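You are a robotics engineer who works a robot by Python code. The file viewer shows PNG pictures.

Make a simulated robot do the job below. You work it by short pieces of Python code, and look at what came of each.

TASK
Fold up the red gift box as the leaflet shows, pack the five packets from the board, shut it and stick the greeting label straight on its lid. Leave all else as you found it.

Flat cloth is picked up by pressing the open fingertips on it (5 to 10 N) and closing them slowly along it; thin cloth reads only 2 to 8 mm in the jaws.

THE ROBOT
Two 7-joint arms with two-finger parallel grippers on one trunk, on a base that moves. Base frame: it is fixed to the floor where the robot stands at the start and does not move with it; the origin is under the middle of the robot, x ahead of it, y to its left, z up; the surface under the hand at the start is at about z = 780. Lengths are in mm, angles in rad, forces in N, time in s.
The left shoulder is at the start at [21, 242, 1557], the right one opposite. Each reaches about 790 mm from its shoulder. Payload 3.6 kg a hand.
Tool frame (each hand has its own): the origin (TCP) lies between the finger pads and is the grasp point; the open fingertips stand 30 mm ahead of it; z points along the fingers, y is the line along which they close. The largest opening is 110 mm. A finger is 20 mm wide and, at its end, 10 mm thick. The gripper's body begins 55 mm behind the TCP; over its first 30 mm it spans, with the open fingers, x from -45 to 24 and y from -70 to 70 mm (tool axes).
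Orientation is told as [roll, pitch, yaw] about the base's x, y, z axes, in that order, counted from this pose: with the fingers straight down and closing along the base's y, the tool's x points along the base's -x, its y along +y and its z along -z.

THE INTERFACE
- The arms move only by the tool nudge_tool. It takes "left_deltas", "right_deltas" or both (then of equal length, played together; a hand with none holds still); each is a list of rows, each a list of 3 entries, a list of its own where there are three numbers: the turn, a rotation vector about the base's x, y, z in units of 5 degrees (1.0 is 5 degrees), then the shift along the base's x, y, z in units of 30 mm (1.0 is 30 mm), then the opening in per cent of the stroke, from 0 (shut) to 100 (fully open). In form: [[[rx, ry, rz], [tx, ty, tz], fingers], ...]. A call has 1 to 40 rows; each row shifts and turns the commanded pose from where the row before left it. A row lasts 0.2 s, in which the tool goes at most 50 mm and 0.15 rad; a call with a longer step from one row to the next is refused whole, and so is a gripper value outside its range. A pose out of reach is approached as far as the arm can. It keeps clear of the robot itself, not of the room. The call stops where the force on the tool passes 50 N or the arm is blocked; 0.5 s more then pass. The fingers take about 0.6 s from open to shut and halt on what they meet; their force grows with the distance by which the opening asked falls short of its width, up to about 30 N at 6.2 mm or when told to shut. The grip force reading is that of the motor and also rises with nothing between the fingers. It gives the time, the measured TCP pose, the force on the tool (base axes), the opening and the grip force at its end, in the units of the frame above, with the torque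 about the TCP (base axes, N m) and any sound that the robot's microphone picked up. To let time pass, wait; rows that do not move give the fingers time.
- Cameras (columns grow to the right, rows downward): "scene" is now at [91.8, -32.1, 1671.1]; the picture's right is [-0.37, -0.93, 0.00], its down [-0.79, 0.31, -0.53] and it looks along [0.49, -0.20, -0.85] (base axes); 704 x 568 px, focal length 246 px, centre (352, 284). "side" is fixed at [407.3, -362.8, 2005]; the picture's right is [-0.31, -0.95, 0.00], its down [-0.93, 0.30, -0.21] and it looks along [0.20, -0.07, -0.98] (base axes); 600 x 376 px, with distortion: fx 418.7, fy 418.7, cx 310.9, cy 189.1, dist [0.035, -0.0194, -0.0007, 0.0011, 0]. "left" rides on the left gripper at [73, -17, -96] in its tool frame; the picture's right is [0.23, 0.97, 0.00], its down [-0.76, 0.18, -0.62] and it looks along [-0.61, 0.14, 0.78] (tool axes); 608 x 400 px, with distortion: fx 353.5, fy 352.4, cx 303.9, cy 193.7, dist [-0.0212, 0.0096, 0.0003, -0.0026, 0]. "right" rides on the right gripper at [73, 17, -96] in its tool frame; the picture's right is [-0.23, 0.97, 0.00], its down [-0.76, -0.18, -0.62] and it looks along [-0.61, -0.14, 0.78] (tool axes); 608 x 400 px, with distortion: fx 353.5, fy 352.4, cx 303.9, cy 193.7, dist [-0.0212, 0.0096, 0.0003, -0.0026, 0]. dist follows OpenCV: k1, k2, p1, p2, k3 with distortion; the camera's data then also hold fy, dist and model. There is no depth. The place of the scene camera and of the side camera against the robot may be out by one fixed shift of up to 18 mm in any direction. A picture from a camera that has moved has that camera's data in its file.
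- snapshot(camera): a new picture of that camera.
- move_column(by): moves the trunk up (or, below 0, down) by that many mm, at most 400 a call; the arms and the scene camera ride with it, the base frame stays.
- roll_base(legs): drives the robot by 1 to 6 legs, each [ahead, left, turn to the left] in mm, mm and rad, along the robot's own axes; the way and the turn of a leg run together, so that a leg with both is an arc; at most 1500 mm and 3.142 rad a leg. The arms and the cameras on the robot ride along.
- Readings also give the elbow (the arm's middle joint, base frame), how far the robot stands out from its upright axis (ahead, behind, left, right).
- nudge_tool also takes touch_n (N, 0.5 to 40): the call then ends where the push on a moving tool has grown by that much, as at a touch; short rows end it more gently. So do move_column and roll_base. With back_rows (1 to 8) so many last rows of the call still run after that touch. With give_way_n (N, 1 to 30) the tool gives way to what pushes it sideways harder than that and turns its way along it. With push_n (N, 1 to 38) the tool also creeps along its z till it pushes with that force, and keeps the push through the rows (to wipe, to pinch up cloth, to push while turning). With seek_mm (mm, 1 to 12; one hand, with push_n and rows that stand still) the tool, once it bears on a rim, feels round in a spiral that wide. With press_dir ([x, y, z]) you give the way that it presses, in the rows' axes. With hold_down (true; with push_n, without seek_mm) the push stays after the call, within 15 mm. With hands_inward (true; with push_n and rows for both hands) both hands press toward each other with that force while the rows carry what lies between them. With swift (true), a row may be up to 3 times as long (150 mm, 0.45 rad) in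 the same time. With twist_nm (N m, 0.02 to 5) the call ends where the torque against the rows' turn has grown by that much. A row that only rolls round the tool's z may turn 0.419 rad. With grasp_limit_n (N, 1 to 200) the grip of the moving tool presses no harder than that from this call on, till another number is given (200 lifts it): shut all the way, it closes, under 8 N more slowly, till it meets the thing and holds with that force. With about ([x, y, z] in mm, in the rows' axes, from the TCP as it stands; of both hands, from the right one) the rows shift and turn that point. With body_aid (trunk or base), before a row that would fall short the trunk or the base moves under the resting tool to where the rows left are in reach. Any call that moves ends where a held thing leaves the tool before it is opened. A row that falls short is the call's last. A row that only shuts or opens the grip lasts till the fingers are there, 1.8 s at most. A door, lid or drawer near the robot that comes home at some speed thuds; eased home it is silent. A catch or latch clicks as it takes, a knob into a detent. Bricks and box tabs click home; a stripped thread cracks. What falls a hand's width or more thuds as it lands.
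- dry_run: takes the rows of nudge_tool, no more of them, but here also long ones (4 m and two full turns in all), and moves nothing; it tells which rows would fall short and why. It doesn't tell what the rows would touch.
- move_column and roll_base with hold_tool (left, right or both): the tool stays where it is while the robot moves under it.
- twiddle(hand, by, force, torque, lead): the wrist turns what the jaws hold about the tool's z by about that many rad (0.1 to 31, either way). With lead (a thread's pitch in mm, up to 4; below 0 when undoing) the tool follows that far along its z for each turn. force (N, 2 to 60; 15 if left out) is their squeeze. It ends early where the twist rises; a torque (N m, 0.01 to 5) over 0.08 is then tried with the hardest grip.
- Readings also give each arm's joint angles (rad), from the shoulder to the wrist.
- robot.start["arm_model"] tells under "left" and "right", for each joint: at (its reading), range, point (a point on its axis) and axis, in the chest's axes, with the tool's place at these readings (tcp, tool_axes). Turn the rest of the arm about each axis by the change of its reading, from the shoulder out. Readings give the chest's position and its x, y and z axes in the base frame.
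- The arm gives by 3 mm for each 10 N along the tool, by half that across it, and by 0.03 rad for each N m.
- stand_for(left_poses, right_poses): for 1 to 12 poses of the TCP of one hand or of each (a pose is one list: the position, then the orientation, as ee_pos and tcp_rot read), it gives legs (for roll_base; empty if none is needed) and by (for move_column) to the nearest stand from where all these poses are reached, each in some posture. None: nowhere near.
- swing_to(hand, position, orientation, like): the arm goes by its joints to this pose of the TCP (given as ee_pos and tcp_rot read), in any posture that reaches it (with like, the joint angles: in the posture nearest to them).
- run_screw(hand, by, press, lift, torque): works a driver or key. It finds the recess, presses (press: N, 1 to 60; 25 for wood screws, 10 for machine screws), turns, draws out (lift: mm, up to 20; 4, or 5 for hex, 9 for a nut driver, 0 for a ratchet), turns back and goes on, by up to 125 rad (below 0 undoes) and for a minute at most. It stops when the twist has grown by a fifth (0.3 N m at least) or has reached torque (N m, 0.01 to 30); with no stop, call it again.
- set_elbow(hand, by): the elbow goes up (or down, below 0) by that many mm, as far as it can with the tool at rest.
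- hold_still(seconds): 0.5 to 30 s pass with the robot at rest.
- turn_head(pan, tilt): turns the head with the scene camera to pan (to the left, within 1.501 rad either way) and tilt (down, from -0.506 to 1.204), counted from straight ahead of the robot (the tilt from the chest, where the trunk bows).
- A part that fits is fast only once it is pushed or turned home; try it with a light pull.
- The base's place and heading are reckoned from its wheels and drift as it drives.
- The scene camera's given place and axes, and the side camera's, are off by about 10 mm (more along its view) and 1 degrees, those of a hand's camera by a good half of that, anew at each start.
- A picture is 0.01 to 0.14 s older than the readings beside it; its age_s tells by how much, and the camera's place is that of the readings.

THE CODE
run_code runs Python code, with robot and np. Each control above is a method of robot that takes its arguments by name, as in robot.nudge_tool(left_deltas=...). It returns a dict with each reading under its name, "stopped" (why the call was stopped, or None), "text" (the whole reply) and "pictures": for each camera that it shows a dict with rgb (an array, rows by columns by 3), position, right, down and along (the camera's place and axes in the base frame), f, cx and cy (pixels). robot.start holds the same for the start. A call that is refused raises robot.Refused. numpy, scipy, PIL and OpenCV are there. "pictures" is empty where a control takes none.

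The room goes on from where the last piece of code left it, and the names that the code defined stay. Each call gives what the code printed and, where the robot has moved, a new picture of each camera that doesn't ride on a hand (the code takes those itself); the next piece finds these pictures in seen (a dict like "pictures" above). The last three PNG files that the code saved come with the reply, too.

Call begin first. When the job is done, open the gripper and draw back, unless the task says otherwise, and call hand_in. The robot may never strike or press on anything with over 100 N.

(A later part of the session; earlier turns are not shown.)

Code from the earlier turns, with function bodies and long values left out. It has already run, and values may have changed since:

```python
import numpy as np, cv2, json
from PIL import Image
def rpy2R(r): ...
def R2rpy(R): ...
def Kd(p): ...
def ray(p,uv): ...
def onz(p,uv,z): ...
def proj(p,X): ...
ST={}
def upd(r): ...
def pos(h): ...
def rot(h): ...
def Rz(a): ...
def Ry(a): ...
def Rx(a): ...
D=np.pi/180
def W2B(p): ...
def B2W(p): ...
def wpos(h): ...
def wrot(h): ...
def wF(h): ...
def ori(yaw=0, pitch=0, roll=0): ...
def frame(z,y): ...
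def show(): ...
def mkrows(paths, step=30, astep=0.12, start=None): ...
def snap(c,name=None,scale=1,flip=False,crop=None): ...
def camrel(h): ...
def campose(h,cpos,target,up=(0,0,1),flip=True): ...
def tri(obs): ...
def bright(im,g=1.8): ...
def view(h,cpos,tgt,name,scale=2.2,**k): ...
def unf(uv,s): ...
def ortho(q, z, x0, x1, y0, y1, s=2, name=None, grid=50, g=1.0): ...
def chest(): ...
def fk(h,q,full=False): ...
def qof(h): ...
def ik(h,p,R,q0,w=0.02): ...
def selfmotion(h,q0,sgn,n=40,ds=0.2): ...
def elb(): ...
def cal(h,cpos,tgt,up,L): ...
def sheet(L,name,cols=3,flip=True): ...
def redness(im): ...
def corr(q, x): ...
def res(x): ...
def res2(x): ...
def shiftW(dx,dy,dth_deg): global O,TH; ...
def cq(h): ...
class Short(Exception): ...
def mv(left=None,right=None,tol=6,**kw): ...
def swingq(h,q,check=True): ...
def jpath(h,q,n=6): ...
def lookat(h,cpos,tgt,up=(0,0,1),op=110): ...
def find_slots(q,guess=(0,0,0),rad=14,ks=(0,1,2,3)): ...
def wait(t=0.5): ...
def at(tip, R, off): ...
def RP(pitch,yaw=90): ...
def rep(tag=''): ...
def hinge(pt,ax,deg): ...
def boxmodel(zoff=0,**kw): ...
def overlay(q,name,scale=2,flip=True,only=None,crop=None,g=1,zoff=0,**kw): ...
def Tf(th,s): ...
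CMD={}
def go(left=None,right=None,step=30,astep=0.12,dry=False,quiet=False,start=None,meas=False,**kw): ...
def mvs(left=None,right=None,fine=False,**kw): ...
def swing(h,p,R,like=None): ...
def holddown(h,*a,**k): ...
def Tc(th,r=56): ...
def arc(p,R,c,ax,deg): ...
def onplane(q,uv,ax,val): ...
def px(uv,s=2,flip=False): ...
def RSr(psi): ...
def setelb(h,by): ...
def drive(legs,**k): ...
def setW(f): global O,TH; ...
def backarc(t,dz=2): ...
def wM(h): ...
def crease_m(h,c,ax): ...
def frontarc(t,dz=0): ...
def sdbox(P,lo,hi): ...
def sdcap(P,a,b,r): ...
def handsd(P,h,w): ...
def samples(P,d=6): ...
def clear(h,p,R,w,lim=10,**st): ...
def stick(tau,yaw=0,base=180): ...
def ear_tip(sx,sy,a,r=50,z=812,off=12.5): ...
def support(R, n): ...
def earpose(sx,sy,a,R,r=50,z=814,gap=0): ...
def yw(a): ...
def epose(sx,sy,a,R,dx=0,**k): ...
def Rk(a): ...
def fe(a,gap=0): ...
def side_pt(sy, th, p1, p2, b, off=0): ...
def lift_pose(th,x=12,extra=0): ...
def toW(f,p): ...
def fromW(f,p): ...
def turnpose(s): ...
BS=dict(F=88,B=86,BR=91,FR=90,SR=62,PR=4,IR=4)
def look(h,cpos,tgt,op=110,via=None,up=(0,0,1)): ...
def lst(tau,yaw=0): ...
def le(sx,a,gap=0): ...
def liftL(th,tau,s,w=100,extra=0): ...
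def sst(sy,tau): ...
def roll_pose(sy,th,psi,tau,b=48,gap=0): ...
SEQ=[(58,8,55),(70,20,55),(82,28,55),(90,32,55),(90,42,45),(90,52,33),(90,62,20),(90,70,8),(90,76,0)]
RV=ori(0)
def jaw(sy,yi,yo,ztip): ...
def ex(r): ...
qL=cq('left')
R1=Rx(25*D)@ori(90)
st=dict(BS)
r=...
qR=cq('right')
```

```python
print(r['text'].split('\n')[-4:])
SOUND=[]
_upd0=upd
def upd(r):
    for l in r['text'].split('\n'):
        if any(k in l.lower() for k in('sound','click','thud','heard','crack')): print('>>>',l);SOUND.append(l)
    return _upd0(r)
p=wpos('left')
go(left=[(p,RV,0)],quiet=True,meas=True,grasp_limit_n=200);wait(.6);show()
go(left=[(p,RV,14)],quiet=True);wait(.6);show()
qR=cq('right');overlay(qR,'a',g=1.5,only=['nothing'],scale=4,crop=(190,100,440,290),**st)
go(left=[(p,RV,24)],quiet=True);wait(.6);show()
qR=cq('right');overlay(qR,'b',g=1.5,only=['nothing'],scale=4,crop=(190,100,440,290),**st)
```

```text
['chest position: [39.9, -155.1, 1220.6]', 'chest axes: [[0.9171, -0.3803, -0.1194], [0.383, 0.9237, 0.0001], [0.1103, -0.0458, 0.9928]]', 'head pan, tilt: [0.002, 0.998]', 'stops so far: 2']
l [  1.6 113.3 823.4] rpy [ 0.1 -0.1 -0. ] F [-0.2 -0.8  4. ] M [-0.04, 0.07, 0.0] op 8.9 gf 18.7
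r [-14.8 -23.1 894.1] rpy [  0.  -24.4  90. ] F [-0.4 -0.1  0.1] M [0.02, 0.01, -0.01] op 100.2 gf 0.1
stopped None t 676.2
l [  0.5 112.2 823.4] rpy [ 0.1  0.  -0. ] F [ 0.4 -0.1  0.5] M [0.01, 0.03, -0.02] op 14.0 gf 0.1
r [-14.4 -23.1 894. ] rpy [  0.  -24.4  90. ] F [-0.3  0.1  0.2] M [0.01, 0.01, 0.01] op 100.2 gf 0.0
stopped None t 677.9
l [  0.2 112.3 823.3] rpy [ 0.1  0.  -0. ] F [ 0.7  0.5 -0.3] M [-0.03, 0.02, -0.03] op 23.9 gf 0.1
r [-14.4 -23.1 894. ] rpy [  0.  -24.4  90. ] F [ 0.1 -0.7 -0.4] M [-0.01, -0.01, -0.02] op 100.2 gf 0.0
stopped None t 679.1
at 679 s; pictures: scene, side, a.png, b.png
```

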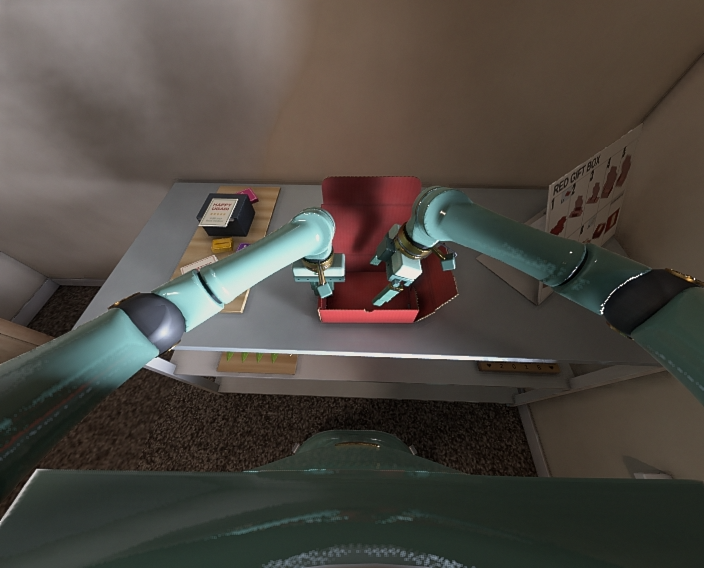

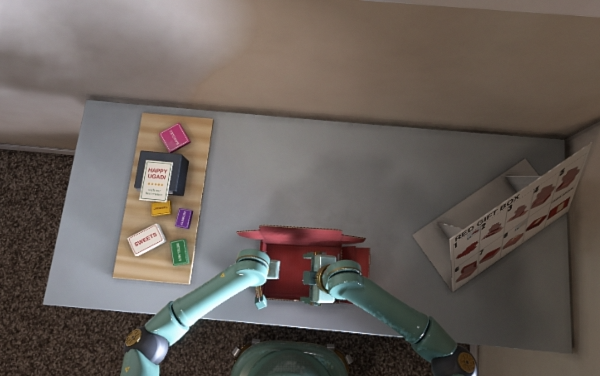

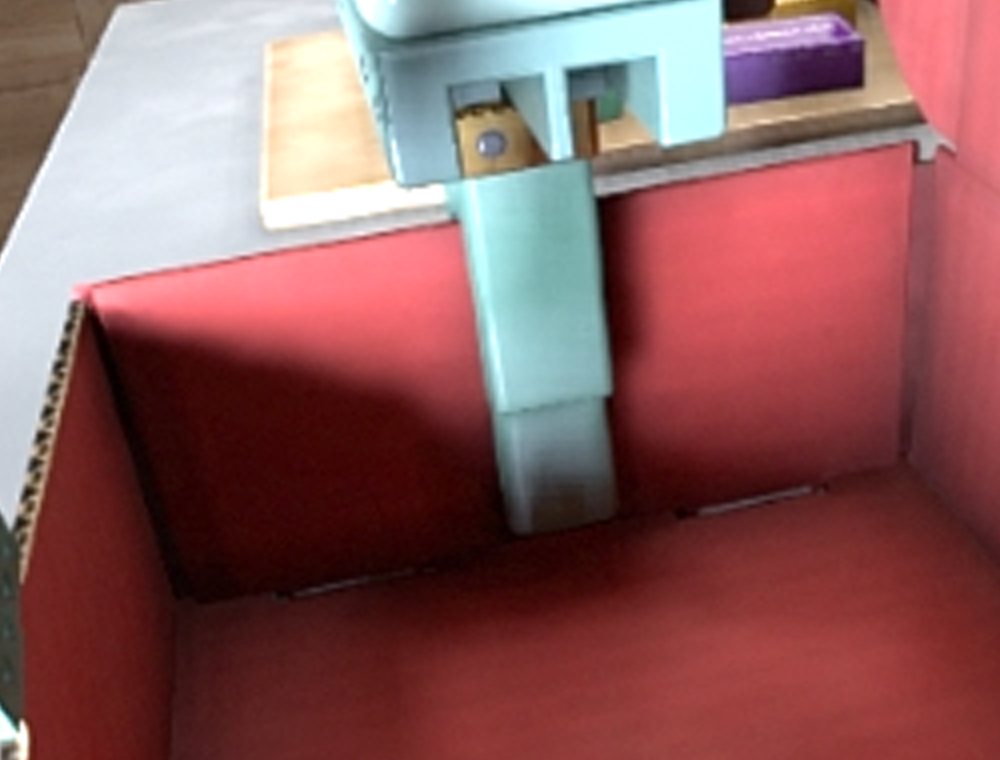

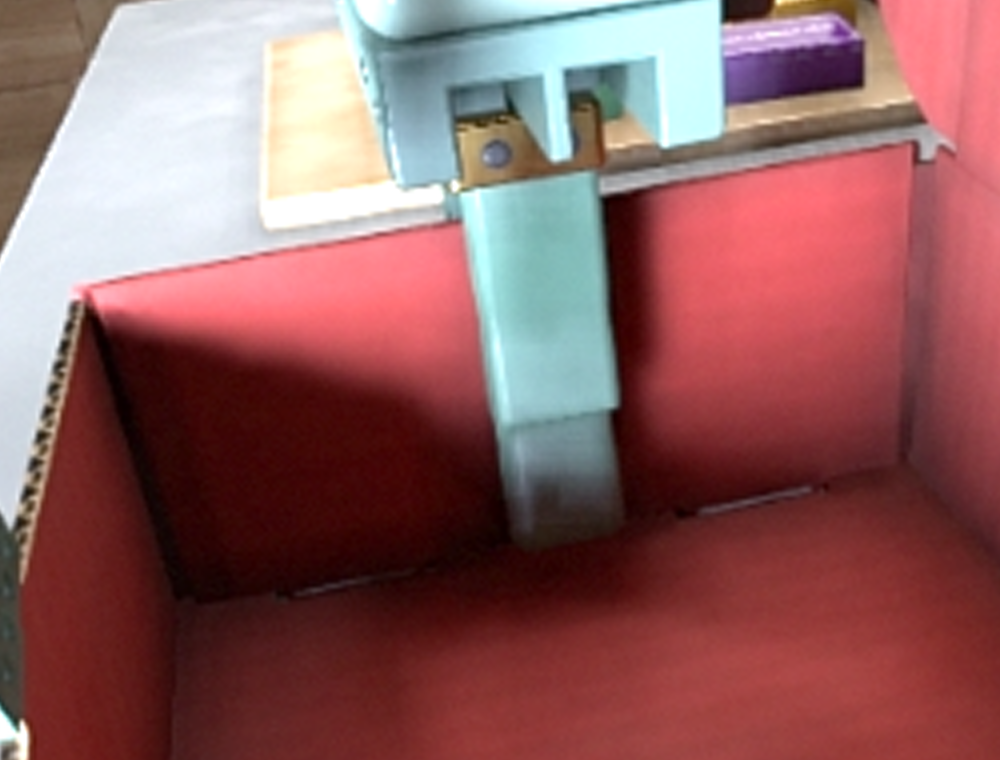

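```python
p=wpos('left')
mvs(left=[(np.array([0,112.5,897.]),RV,24)],step=15,quiet=True)
qR=cq('right');overlay(qR,'a',g=1.5,only=['nothing'],scale=4,crop=(190,100,440,290),**st)
mvs(left=[(np.array([0,112.5,897.]),RV,0)],quiet=True);wait(.5)
r=go(left=[(np.array([0,112.5,876.]),RV,0)],step=2,touch_n=3,quiet=True);wait(.5);show()
p=wpos('left')
for dz in(2,4,6):
    r=go(left=[(p-[0,0,dz],RV,0)],step=1,quiet=True);wait(.5);rep()
    if wF('left')[2]>18: break
qR=cq('right');overlay(qR,'b',g=1.5,only=['nothing'],scale=4,crop=(190,100,440,290),**st)
```

```text
l [  1.  111.2 883.6] rpy [ 0.2 -0.1 -0.1] F [ 0.  -0.3 -0.9] M [0.0, 0.02, 0.02] op 0.1 gf 23.2
r [-14.5 -23.2 894. ] rpy [  0.  -24.4  90. ] F [-0.1  0.2  0.1] M [0.0, 0.02, -0.01] op 100.2 gf 0.1
stopped None t 685.6
 L [  0.7 111.1 883.3] [-1.9  1.5  6.1] R [-15.  -23.1 894.1] [0.3 0.2 0.3] None
 L [  0.7 111.  883.1] [-2.6  1.9 10.9] R [-15.2 -23.9 895.1] [-0.9  0.3  0.2] None
 L [  0.8 110.4 882.5] [-2.6  2.7 15.8] R [-15.6 -24.  895.2] [-0.6 -0.4 -0.6] None
at 689 s; pictures: scene, side, a.png, b.png
```

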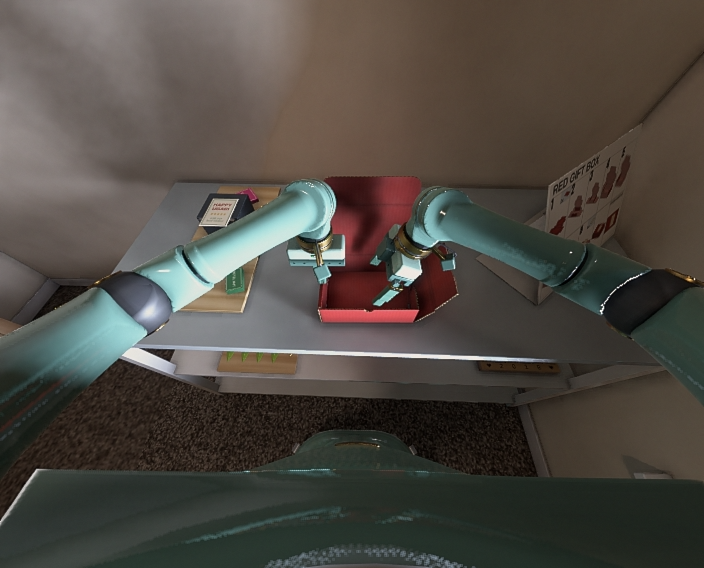

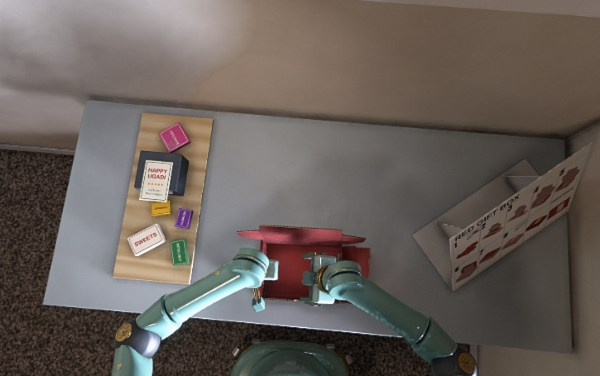

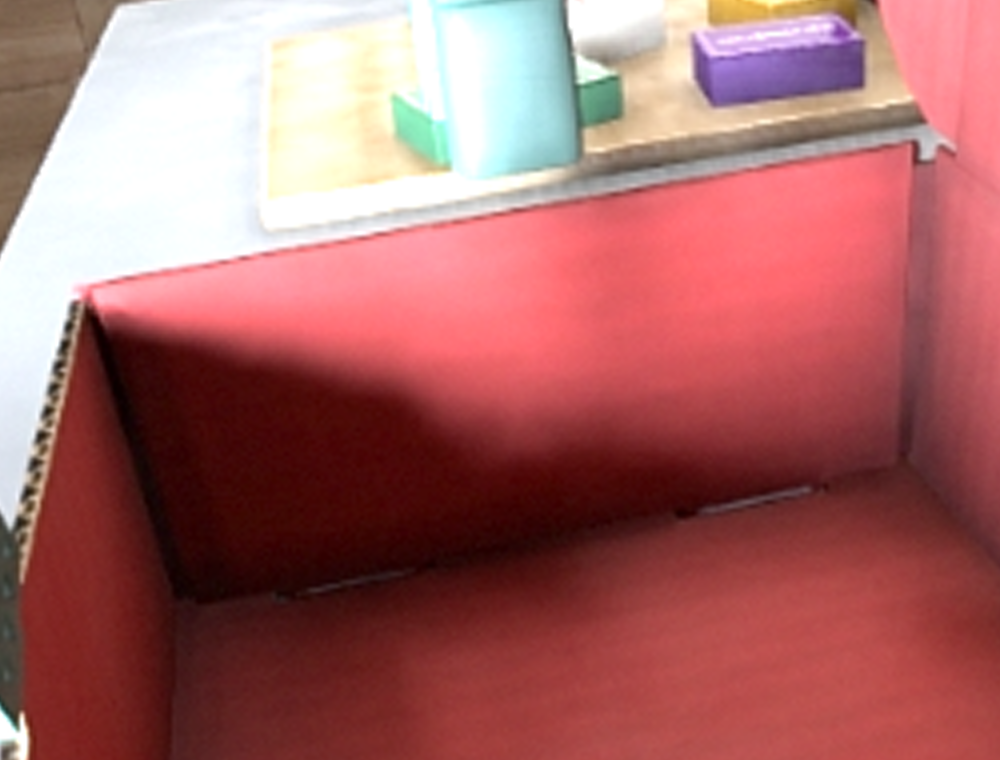

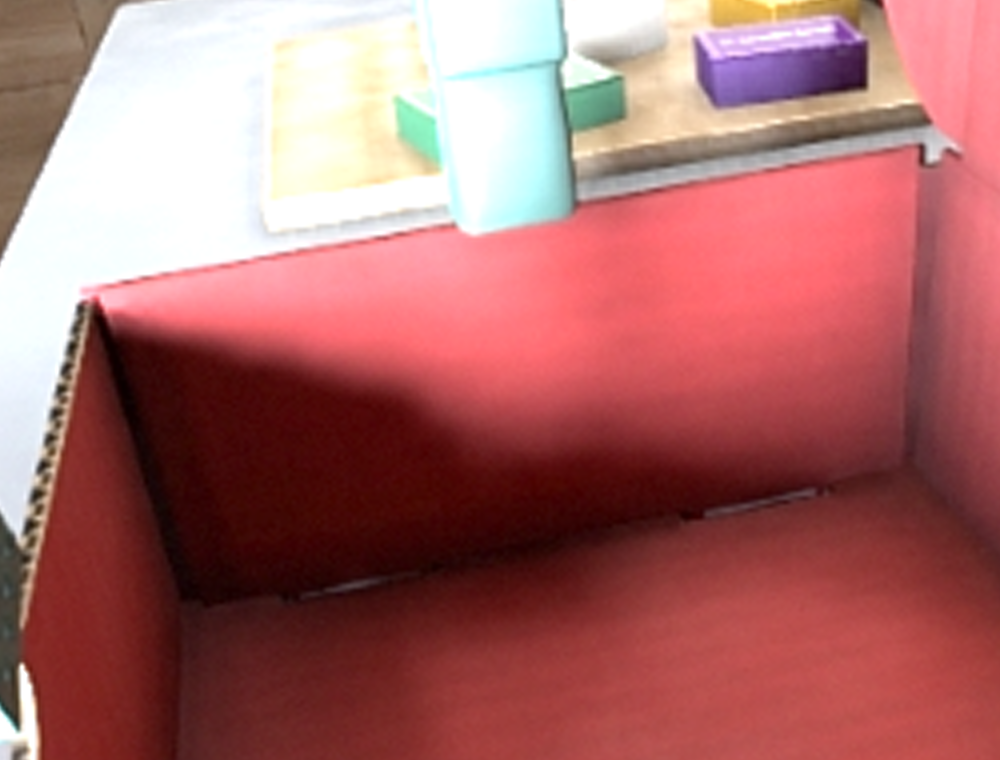

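```python
mvs(left=[(np.array([0,112.5,930.]),RV,0),(np.array([-40,230,990.]),RV,0)],quiet=True,meas=True)
R2=Rx(8*D)@ori(90)
print(clear('right',np.array([-10,60,832.]),R2,0,**dict(BS,SL=90,PL=90,IL=90)))
mvs(right=[(np.array([-10,-10,900.]),R1,0),(np.array([-10,55,890.]),R2,0),(np.array([-10,60,832.]),R2,0)],step=20)
BS.update(SL=90,PL=90,IL=90)
qR=cq('right');overlay(qR,'a',g=1.6,only=['nothing'],scale=3,crop=(100,60,520,300),**BS);overlay(qR,'b',g=1.6,scale=3,crop=(100,60,520,300),**dict(BS,y=3))
```

```text
[]
l [-39.8 232.  983.3] rpy [-0.2  0.1  0.3] F [ 0.4 -0.   0. ] M [-0.02, 0.01, 0.0] op 0.1 gf 23.7
r [ -8.9  61.7 831.5] rpy [ 0.  -7.6 90. ] F [-0.3 -0.1 -0.6] M [0.02, -0.01, -0.01] op 0.0 gf 23.3
stopped None t 693.9
at 694 s; pictures: scene, side, a.png, b.png
```

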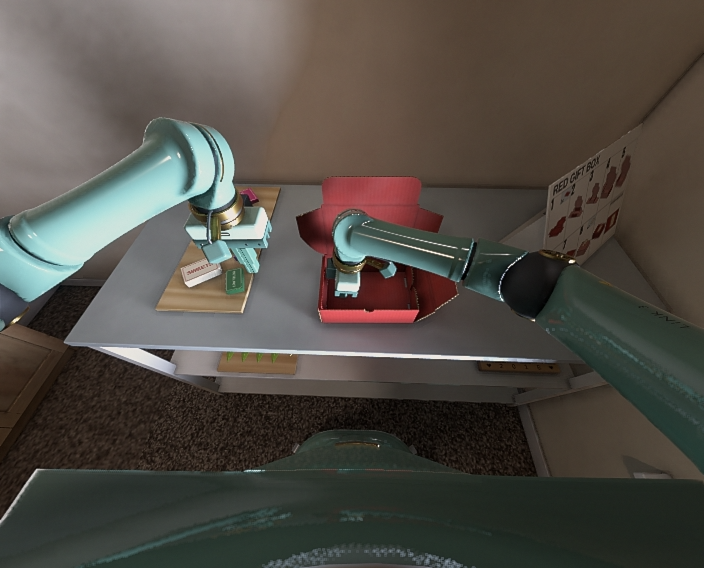

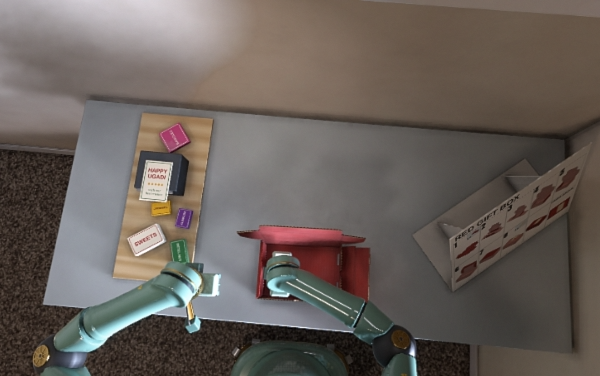

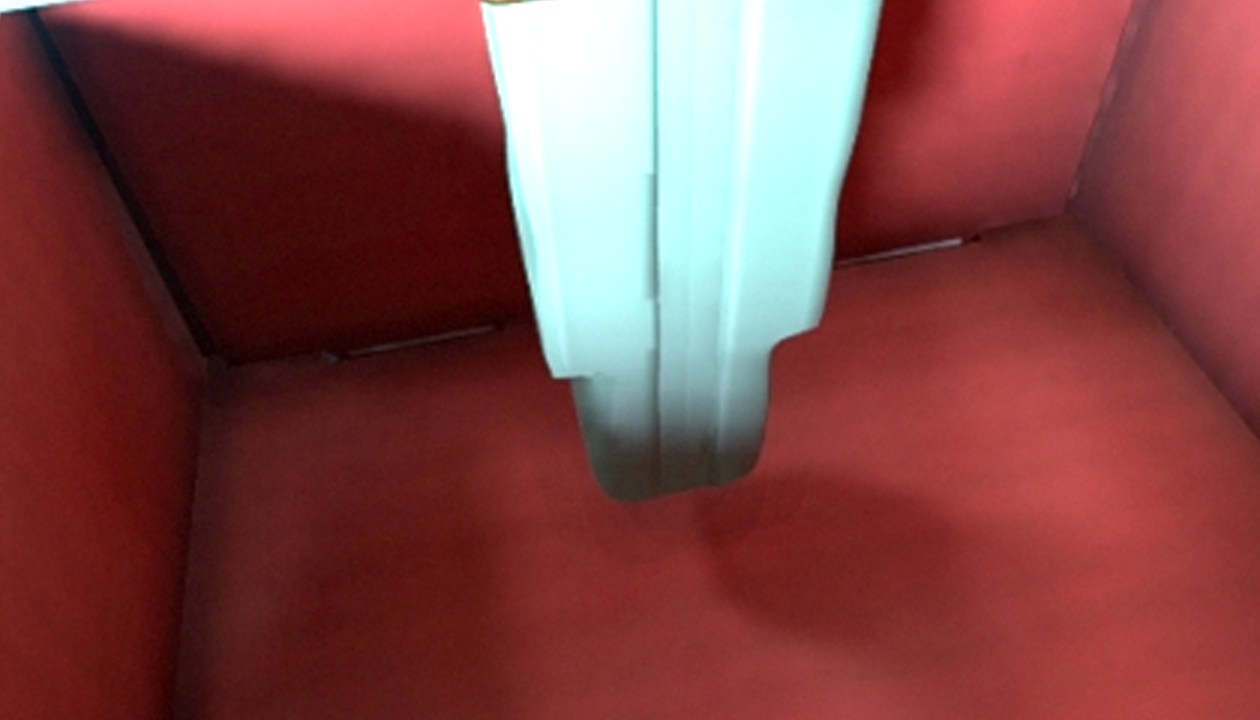

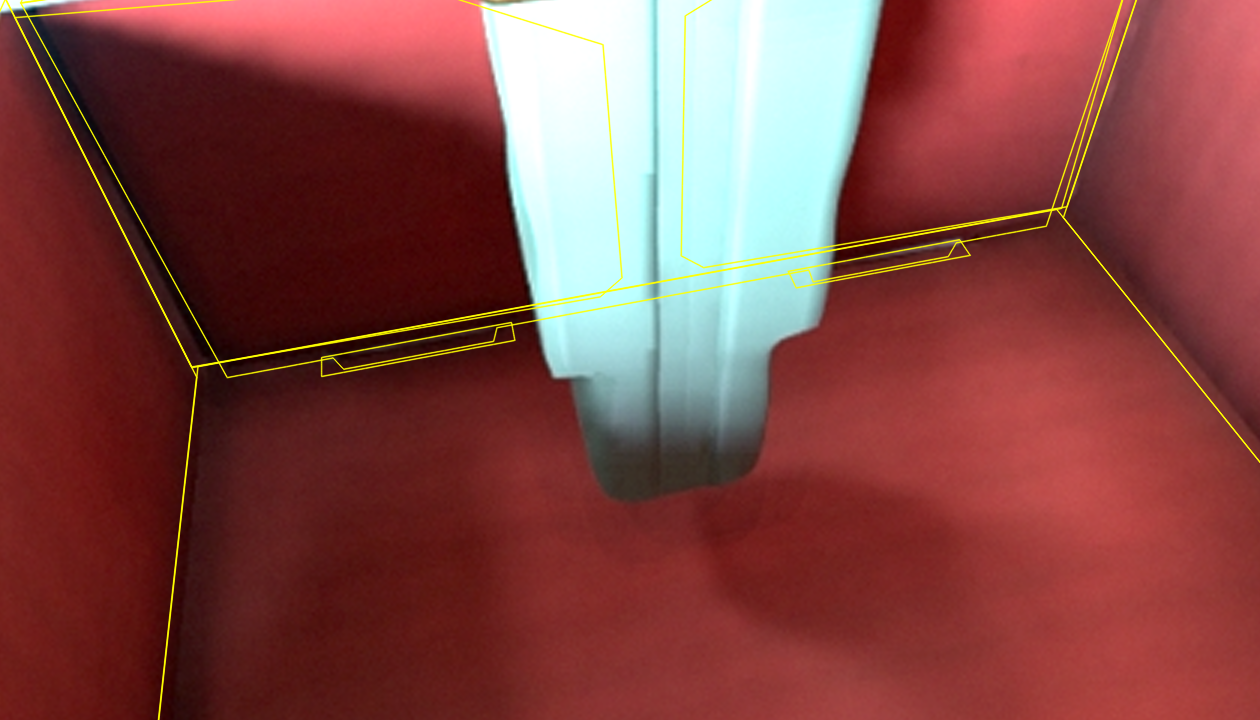

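```python
mvs(right=[(np.array([-10,55,900.]),R2,0),(np.array([-30,-60,960.]),ori(60),0),(np.array([-60,-170,1000.]),ori(0),0)],step=25)
elb()
qs=cq('scene');qd=cq('side')
Image.fromarray(cv2.resize(qs['rgb'][100:330,450:680],None,fx=4,fy=4,interpolation=cv2.INTER_CUBIC)).save('a.png')
Image.fromarray(cv2.resize(qd['rgb'][120:320,390:600],None,fx=4,fy=4,interpolation=cv2.INTER_CUBIC)).save('b.png')
```

```text
l [-39.7 231.8 983.3] rpy [-0.2  0.1  0.3] F [-0.5 -0.  -0.4] M [-0.01, 0.02, 0.01] op 0.1 gf 23.0
r [ -60.8 -169.9  999.2] rpy [ 0.2  0.5 -0.2] F [-0.4  0.3  0.1] M [-0.02, 0.01, -0.02] op 0.0 gf 22.9
stopped None t 698.4
left [1.16, 0.76, -1.05, 1.98, 2.12, -2.32, 1.95] [-194.3  470.2 1108.7]
right [1.66, 0.85, -1.63, 2.04, 2.1, -1.82, 1.76] [-195.8 -424.9 1209.1]
at 698 s; pictures: scene, side, a.png, b.png
```

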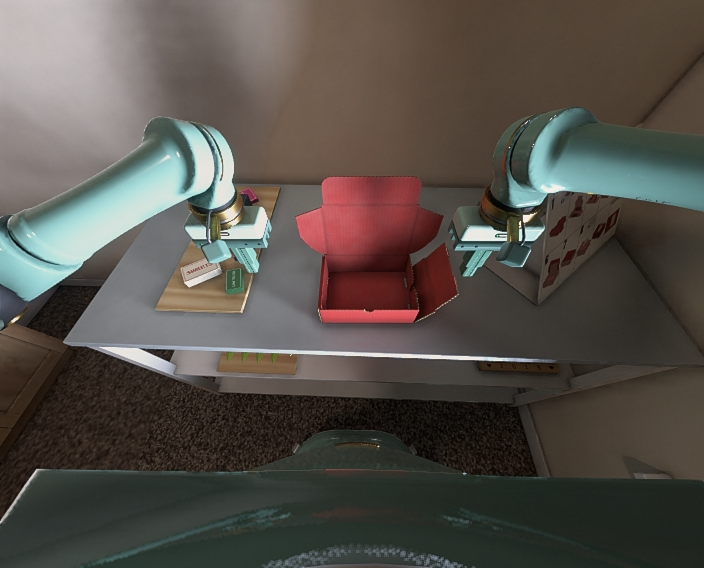

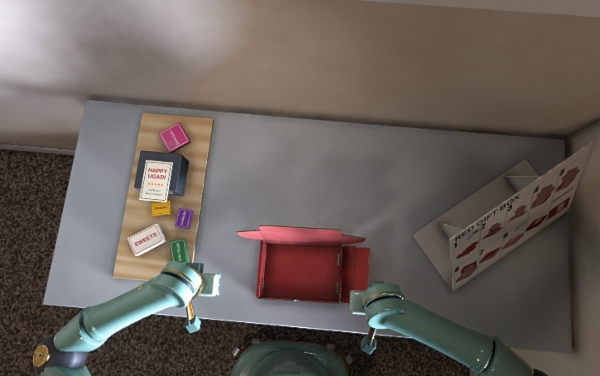

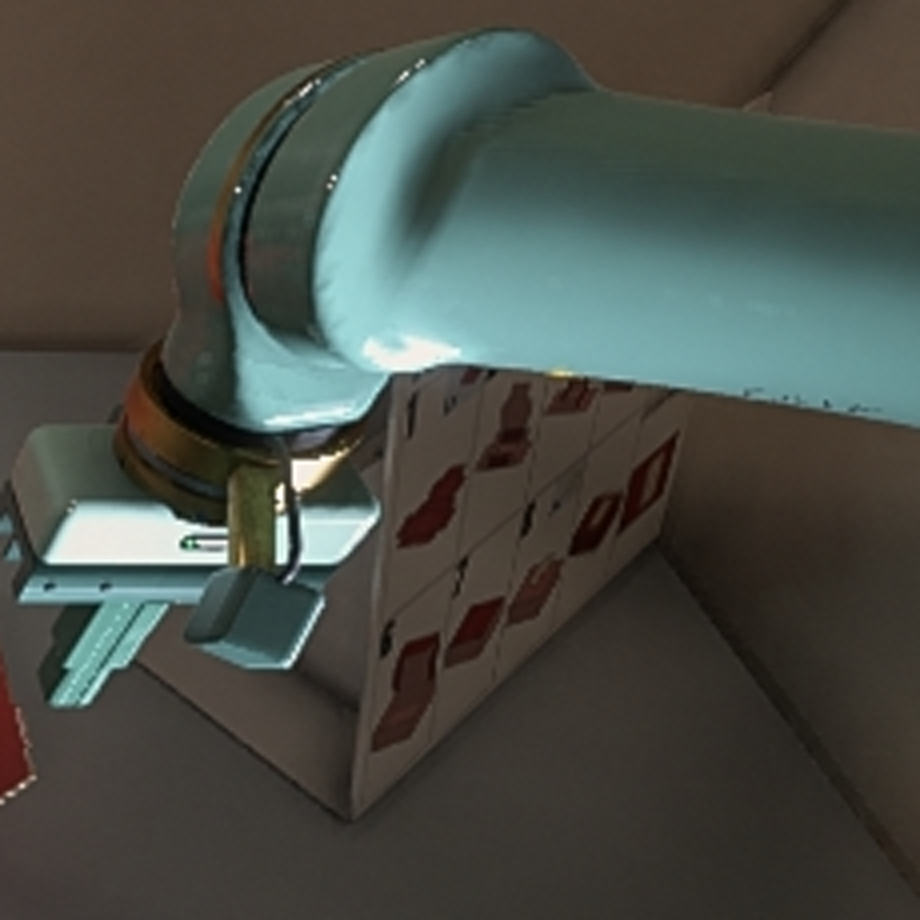

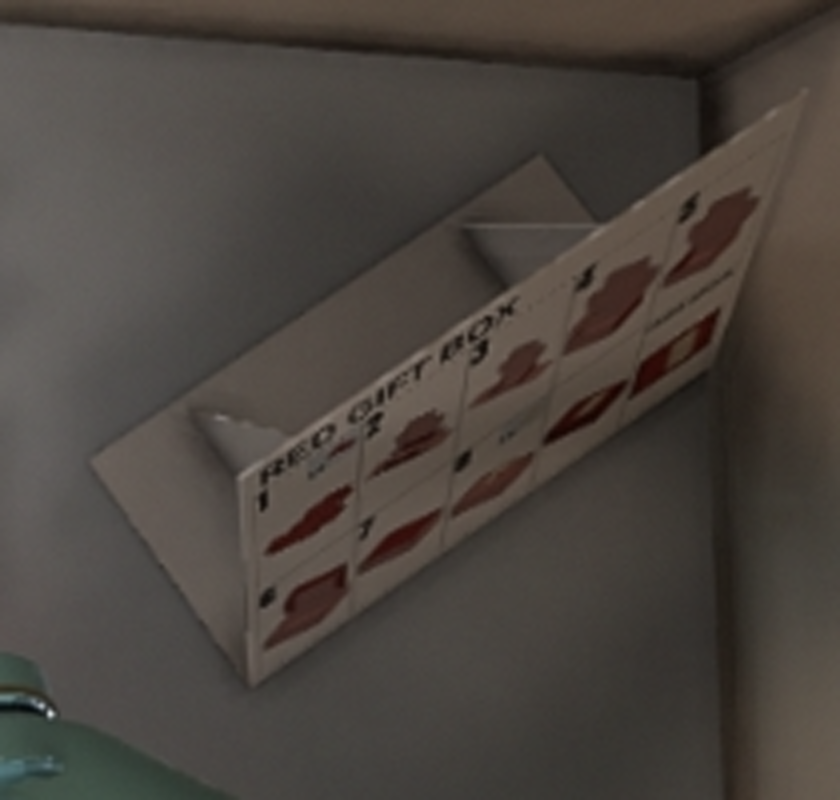

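```python
def sd(u,v): return (390+(u+.5)/4-.5,120+(v+.5)/4-.5)
for n,uv in dict(BL=(252,687),BR=(713,370),FL=(90,462),FR=(541,153)).items(): print(n,B2W(onz(qd,sd(*uv),781)))
print('scene BL',B2W(onz(qs,(450+351/4,100+820/4),781)),'BR',B2W(onz(qs,(450+660/4,100+538/4),781)))
for n,a,b in(('TL',(238,478),(549,188)),('TR',(806,92),(643,123))):
    X,e=tri([(qd,sd(*a)),(qs,b)]);print(n,B2W(X),e)
for s in SEQ:
    p,R,_=roll_pose(-1,*s);print(s,p,p-190*R[:,2])
```

```text
BL [ -19.2 -422.7  781. ]
BR [ 231.  -756.6  781. ]
FL [ 131.7 -306.7  781. ]
FR [ 388.5 -639.2  781. ]
scene BL [ -38.6 -439.2  781. ] BR [ 201.7 -777.4  781. ]
TL [  91.4 -343.1 1030.8] [np.float64(11.562250920804553), np.float64(11.562250920804539)]
TR [ 344.3 -683.8 1032.2] [np.float64(16.01080326458264), np.float64(16.010803264582407)]
(58, 8, 55) [   0.  -203.1  898.6] [   0.  -358.7 1007.6]
(70, 20, 55) [   0.  -168.8  910.3] [   0.  -324.4 1019.2]
(82, 28, 55) [   0.  -136.5  911.3] [   0.  -292.1 1020.3]
(90, 32, 55) [   0.  -116.6  907.6] [   0.  -272.3 1016.6]
(90, 42, 45) [   0.  -107.3  907.7] [   0.  -241.6 1042.1]
(90, 52, 33) [  0.  -97.3 907.1] [   0.  -200.8 1066.4]
(90, 62, 20) [  0. -87. 905.] [   0.  -152.  1083.5]
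(90, 70, 8) [  0.  -78.2 902.2] [   0.  -104.6 1090.4]
(90, 76, 0) [  0.  -72.2 898.9] [   0.   -72.2 1088.9]
at 698 s; pictures: none, as the robot has not moved
```

```python
shiftW(1.5,4,0)
mvs(left=[(np.array([0,109.3,960.]),RV,34),(np.array([0,109.3,900.]),RV,34)],meas=True,quiet=True)
r=go(left=[(np.array([0,109.3,848.]),RV,34)],step=8,touch_n=5,quiet=True);wait(.5)
mv(left=[(np.array([0,109.3,848.]),RV,34)],meas=True,quiet=True);wait(.4)
go(left=[(np.array([0,109.3,848.]),RV,0)],quiet=True,grasp_limit_n=200);wait(.8);show()
qR=look('right',(-190,-150,1000),(0,-140,830),op=0)
overlay(qR,'a',g=1.3,**BS)
qL=cq('left');overlay(qL,'b',g=1.3,**BS)
```

```text
Traceback (most recent call last):
  File "code112", line 4, in <module>
    mv(left=[(np.array([0,109.3,848.]),RV,34)],meas=True,quiet=True);wait(.4)
                                                                     ~~~~^^^^
  File "code35", line 20, in wait
    def wait(t=0.5): return upd(robot.hold_still(seconds=t))
                                ~~~~~~~~~~~~~~~~^^^^^^^^^^^
Refused: 0.4 is not a number from 0.5 to 30
at 704 s; pictures: scene, side
```

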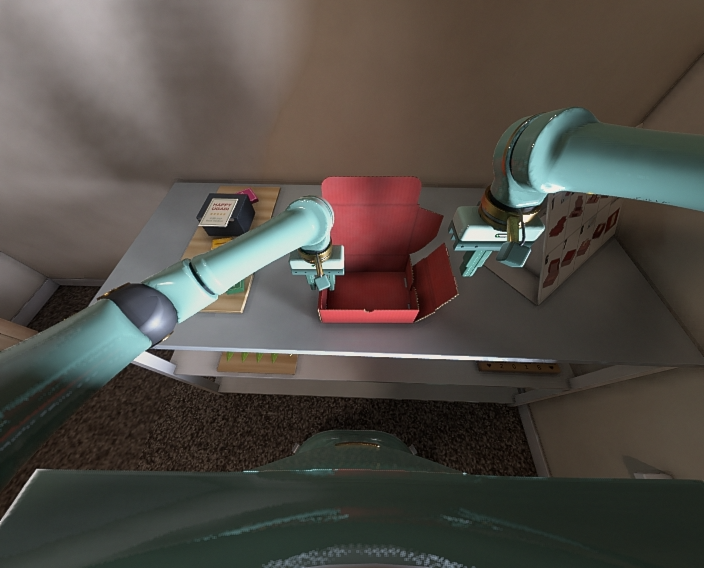

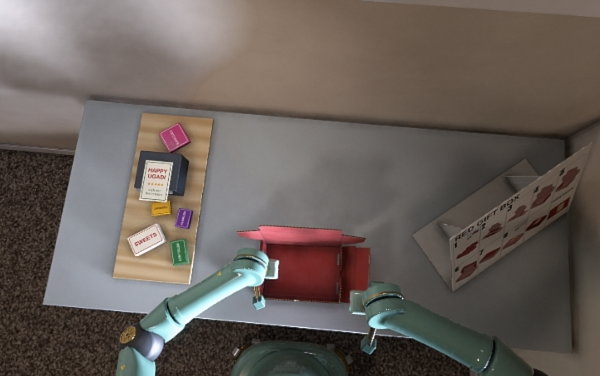

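```python
def wait(t=0.5): return upd(robot.hold_still(seconds=max(t,.5)))
wait();rep()
go(left=[(np.array([0,109.3,848.]),RV,0)],quiet=True,grasp_limit_n=200);wait(.8);show()
qR=cq('right')
overlay(qR,'a',g=1.3,**BS)
qL=cq('left');overlay(qL,'b',g=1.3,**BS)
```

```text
L [  0.1 108.6 850. ] [ 0.7 -0.8  0.4] R [ -62.3 -173.9  999.1] [-0.3 -0.3 -0.7] None
l [  0.8 108.7 849. ] rpy [-0.1  0.  -0.2] F [-0.3 -0.6  0.2] M [0.01, -0.08, -0.04] op 8.6 gf 30.2
r [ -62.4 -174.   999.2] rpy [ 0.2  0.5 -0.2] F [ 0.2  0.1 -0.2] M [-0.03, 0.0, 0.01] op 0.0 gf 23.2
stopped None t 706.2
at 706 s; pictures: scene, side, a.png, b.png
```

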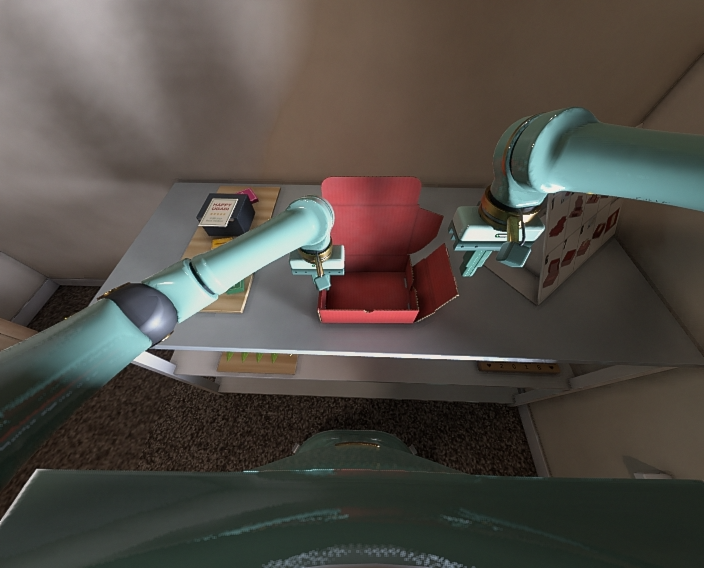

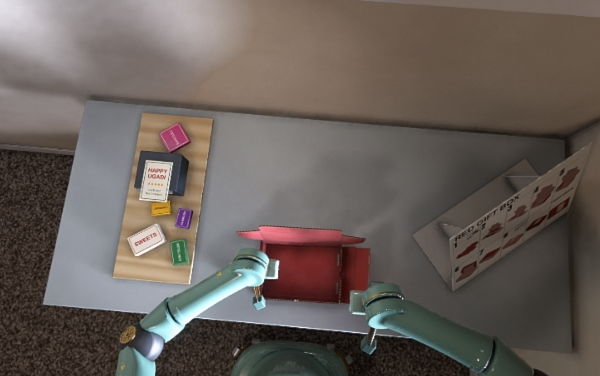

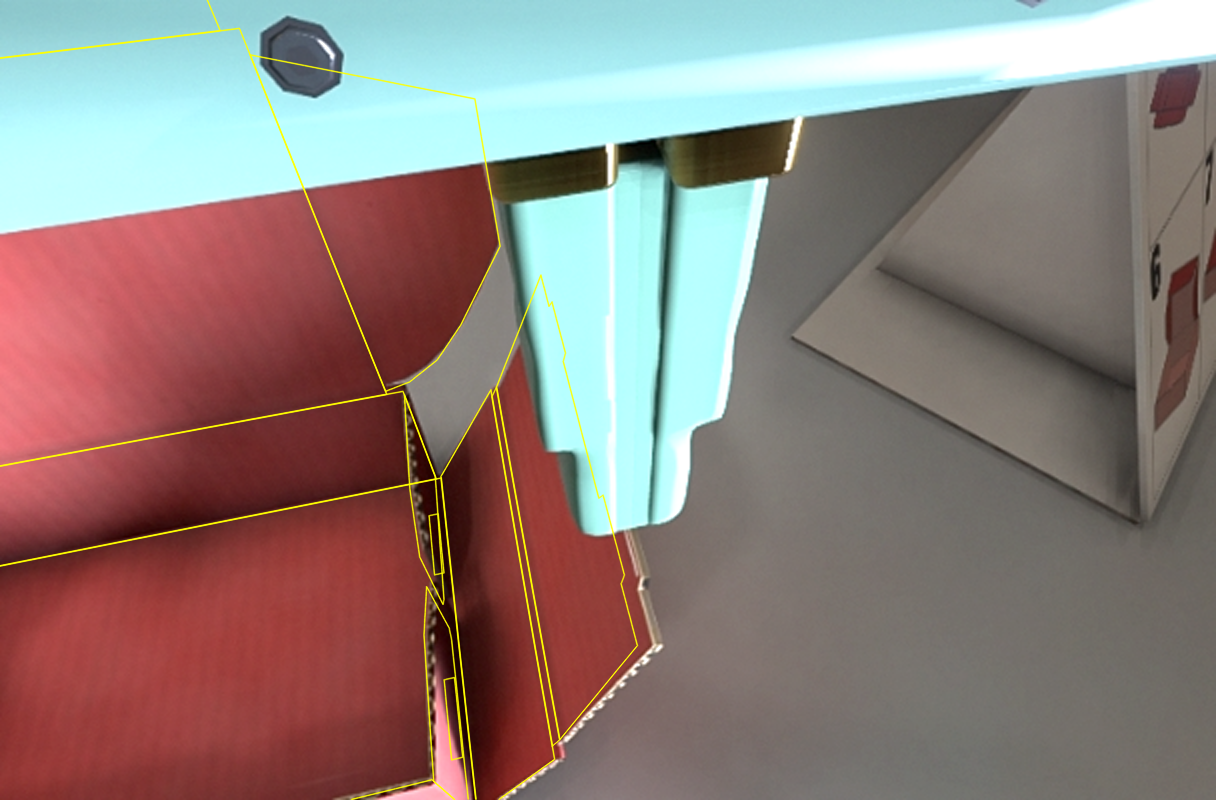

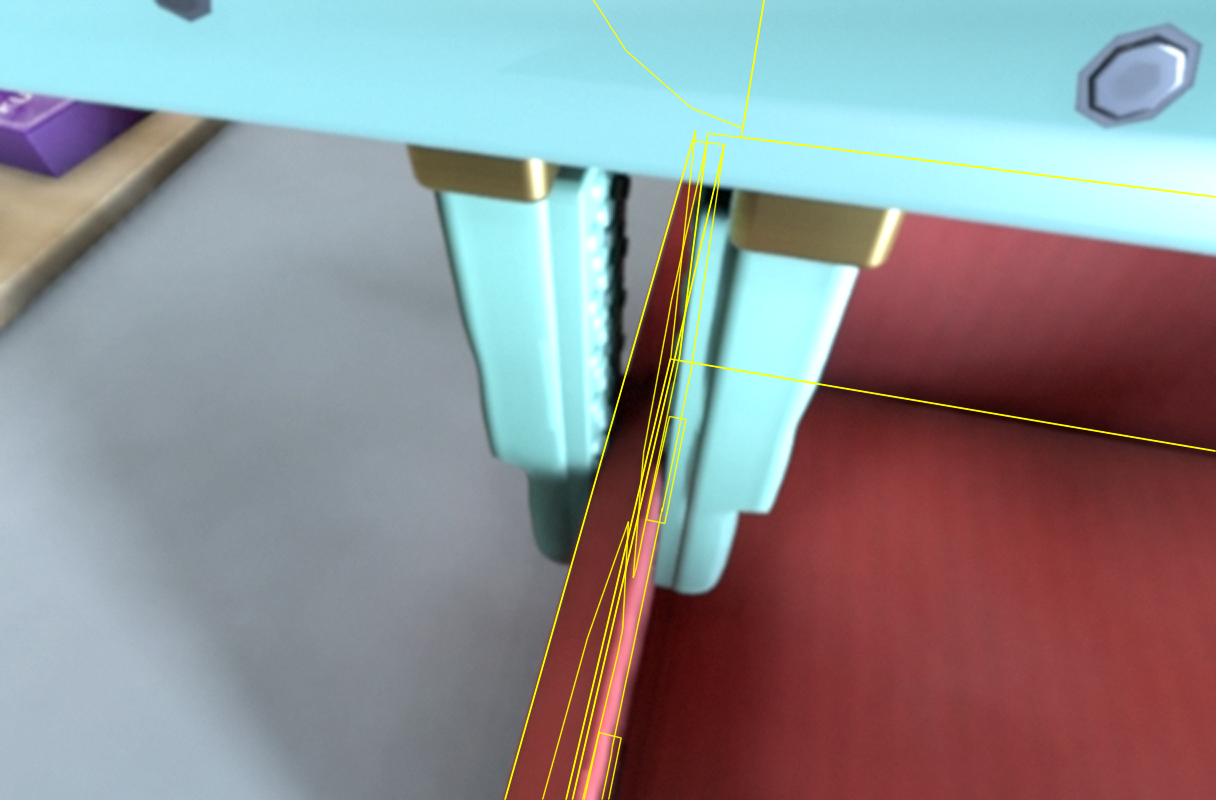

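```python
BS.update(SR=58,PR=2,IR=2)
off=np.array([-8,0,0.])
p0,R0,_=roll_pose(-1,57,3,50,gap=8);p0=p0+off
pa=p0-45*R0[:,2]+np.array([-40,0,10])
pb=p0-20*R0[:,2]
print(pa,pb,p0,p0-190*R0[:,2],pb-190*R0[:,2],pa-190*R0[:,2])
for p in(pa,pb,p0): print(clear('right',p,R0,0,**BS))
q,e1,e2=ik('right',pb,R0,qof('right'));print(q,e1,e2,fk('right',q,True)[2][3:6])
```

```text
[ -48.  -249.4  932.9] [  -8.  -230.2  906.8] [  -8.  -214.9  894. ] [  -8.  -360.4 1016.1] [  -8.  -375.8 1029. ] [ -48.  -394.9 1055. ]
[]
[]
[]
[ 1.   1.  -1.2  1.5  2.5 -1.3  0.5] 0.025929589721435053 0.0011665733861412025 [array([-272.8, -464.1, 1105.1]), array([-181.8, -453.4, 1074.3]), array([  -7.9, -375.6, 1029.2])]
at 706 s; pictures: none, as the robot has not moved
```

```python
mvs(right=[(np.array([-70,-235,985.]),sst(-1,35),0),(pa,R0,0),(pb,R0,0),(p0,R0,0)],meas=True,step=20);elb()
SEQR=[(58,6,50),(70,18,50),(82,28,52),(90,32,54)]
wp=[]
for s in SEQR:
    p,R,_=roll_pose(-1,*s);wp.append((p+off,R,0))
r=mv(right=wp,step=8,astep=.06,quiet=True);wait();show()
qR=cq('right');overlay(qR,'a',g=1.3,**dict(BS,SR=90,PR=16,IR=16))
```

```text
l [  0.8 108.7 849. ] rpy [-0.1  0.  -0.2] F [ 0.1 -0.2  0.2] M [-0.03, -0.08, -0.02] op 8.6 gf 29.4
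r [  -4.6 -214.4  894.7] rpy [-0.1  0.   0.4] F [-0.8 -0.4  0.8] M [-0.02, -0.03, -0.03] op 0.0 gf 23.7
stopped None t 710.4
left [0.96, 0.3, -1.09, 1.49, 1.57, -2.08, 1.69] [-177.7  337.4 1025.8]
right [1.38, 0.81, -1.57, 1.72, 1.82, -1.65, 1.41] [-197.8 -421.2 1147.7]
l [  1.9 110.1 849.2] rpy [-0.2  0.  -0.3] F [0.6 4.  0.7] M [-0.08, 0.06, -0.04] op 8.6 gf 30.1
r [  -6.4 -119.4  901.3] rpy [53.6  0.1 -0. ] F [-0.  -3.9 -0.4] M [-0.01, 0.02, -0.01] op 0.0 gf 23.5
stopped None t 717.0
at 717 s; pictures: scene, side, a.png
```

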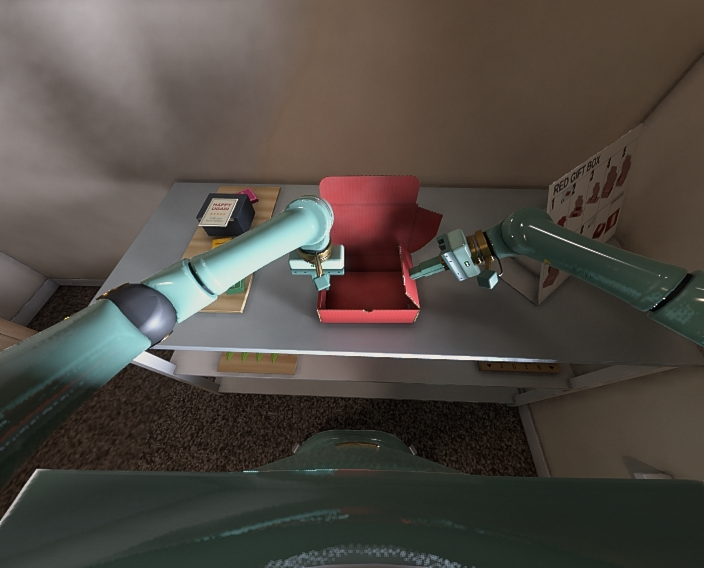

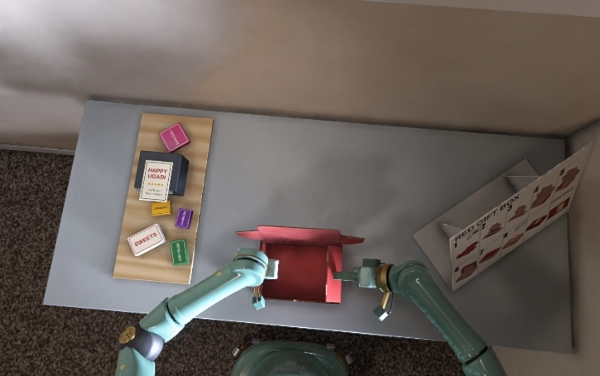

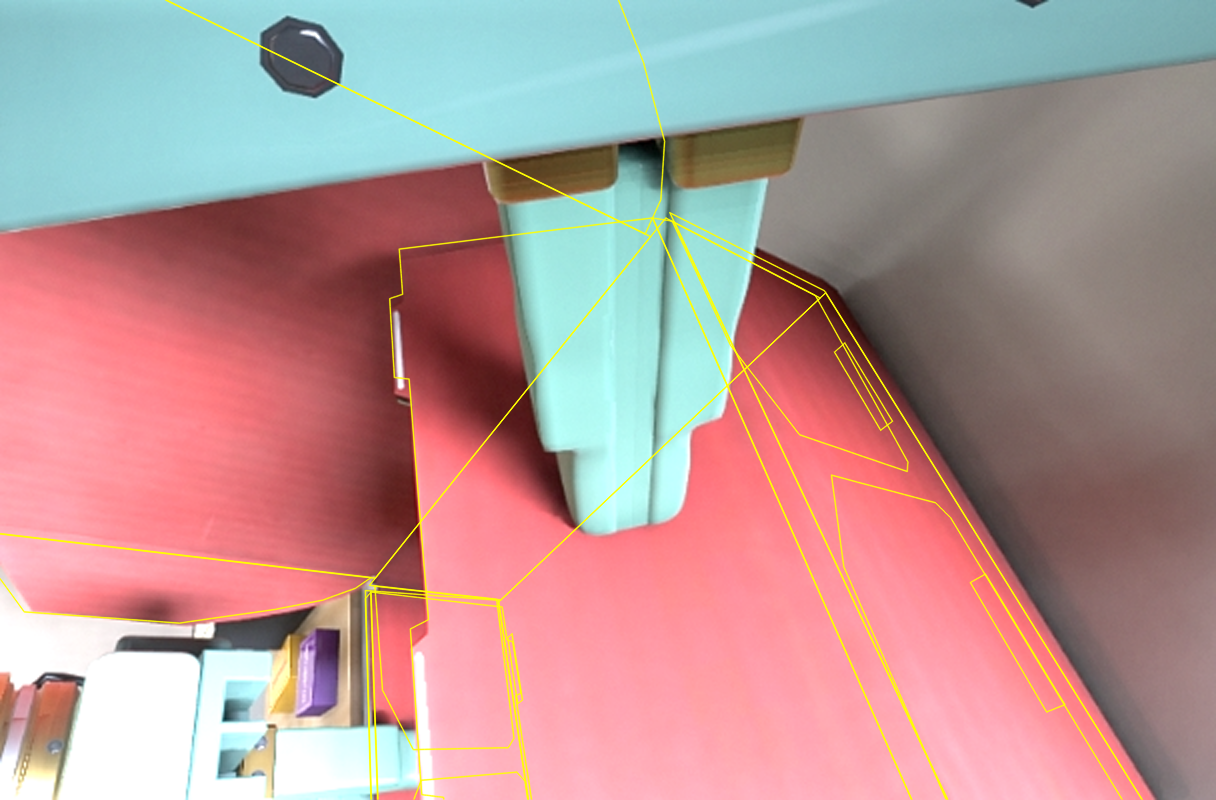

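```python
print(RV)
R0=RV.copy()
print(ori(0));show();elb()
wp=[]
for s in[(90,32,100),(90,32,85),(90,32,70),(90,32,55)]:
    p,R,_=roll_pose(-1,*s);wp.append((p+off,R,0));print(p,clear('right',p+off,R,0,**dict(BS,SR=90,PR=16,IR=16)))
```

```text
[[-1.  0.  0.]
 [ 0.  1.  0.]
 [ 0.  0. -1.]]
[[-1.  0.  0.]
 [ 0.  1.  0.]
 [ 0.  0. -1.]]
l [  1.9 110.1 849.2] rpy [-0.2  0.  -0.3] F [0.6 4.  0.7] M [-0.08, 0.06, -0.04] op 8.6 gf 30.1
r [  -6.4 -119.4  901.3] rpy [53.6  0.1 -0. ] F [-0.  -3.9 -0.4] M [-0.01, 0.02, -0.01] op 0.0 gf 23.5
stopped None t 717.0
left [0.96, 0.3, -1.09, 1.5, 1.57, -2.08, 1.68] [-178.3  337.  1024.5]
right [1.0, 0.84, -1.23, 1.57, 2.32, -1.07, 0.57] [-240.1 -430.8 1078.4]
[   0.  -117.6  903.3] ['fing-IR 1']
[   0.  -115.3  911.2] ['fing-IR 2']
[   0.  -111.1  918.3] ['fing-IR 1']
[   0.  -116.6  907.6] ['fing-IR 0']
at 717 s; pictures: none, as the robot has not moved
```

```python
CMD.clear()
wp=[]
for s in SEQ[4:]:
    p,R,_=roll_pose(-1,*s);wp.append((p+off*0.5,R,0))
r=mv(right=wp,step=6,astep=.06,quiet=True,meas=True);wait();show();elb()
qR=cq('right');overlay(qR,'a',g=1.3,**dict(BS,SR=90,PR=38,IR=38))
```

```text
l [  0.4 109.3 849.1] rpy [ 0.2 -0.1  0. ] F [-0.1  0.3  0.4] M [-0.1, -0.25, 0.09] op 8.6 gf 30.4
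r [ -3.7 -70.2 898.5] rpy [ 0.5 -0.2  0.2] F [-0.3  1.2  1.4] M [0.05, 0.01, -0.02] op 0.0 gf 23.4
stopped None t 721.6
left [0.96, 0.3, -1.09, 1.49, 1.57, -2.09, 1.7] [-176.9  337.1 1023.3]
right [1.51, 0.44, -1.73, 1.61, 1.86, -1.59, 1.67] [-133.2 -322.  1161.3]
at 722 s; pictures: scene, side, a.png
```

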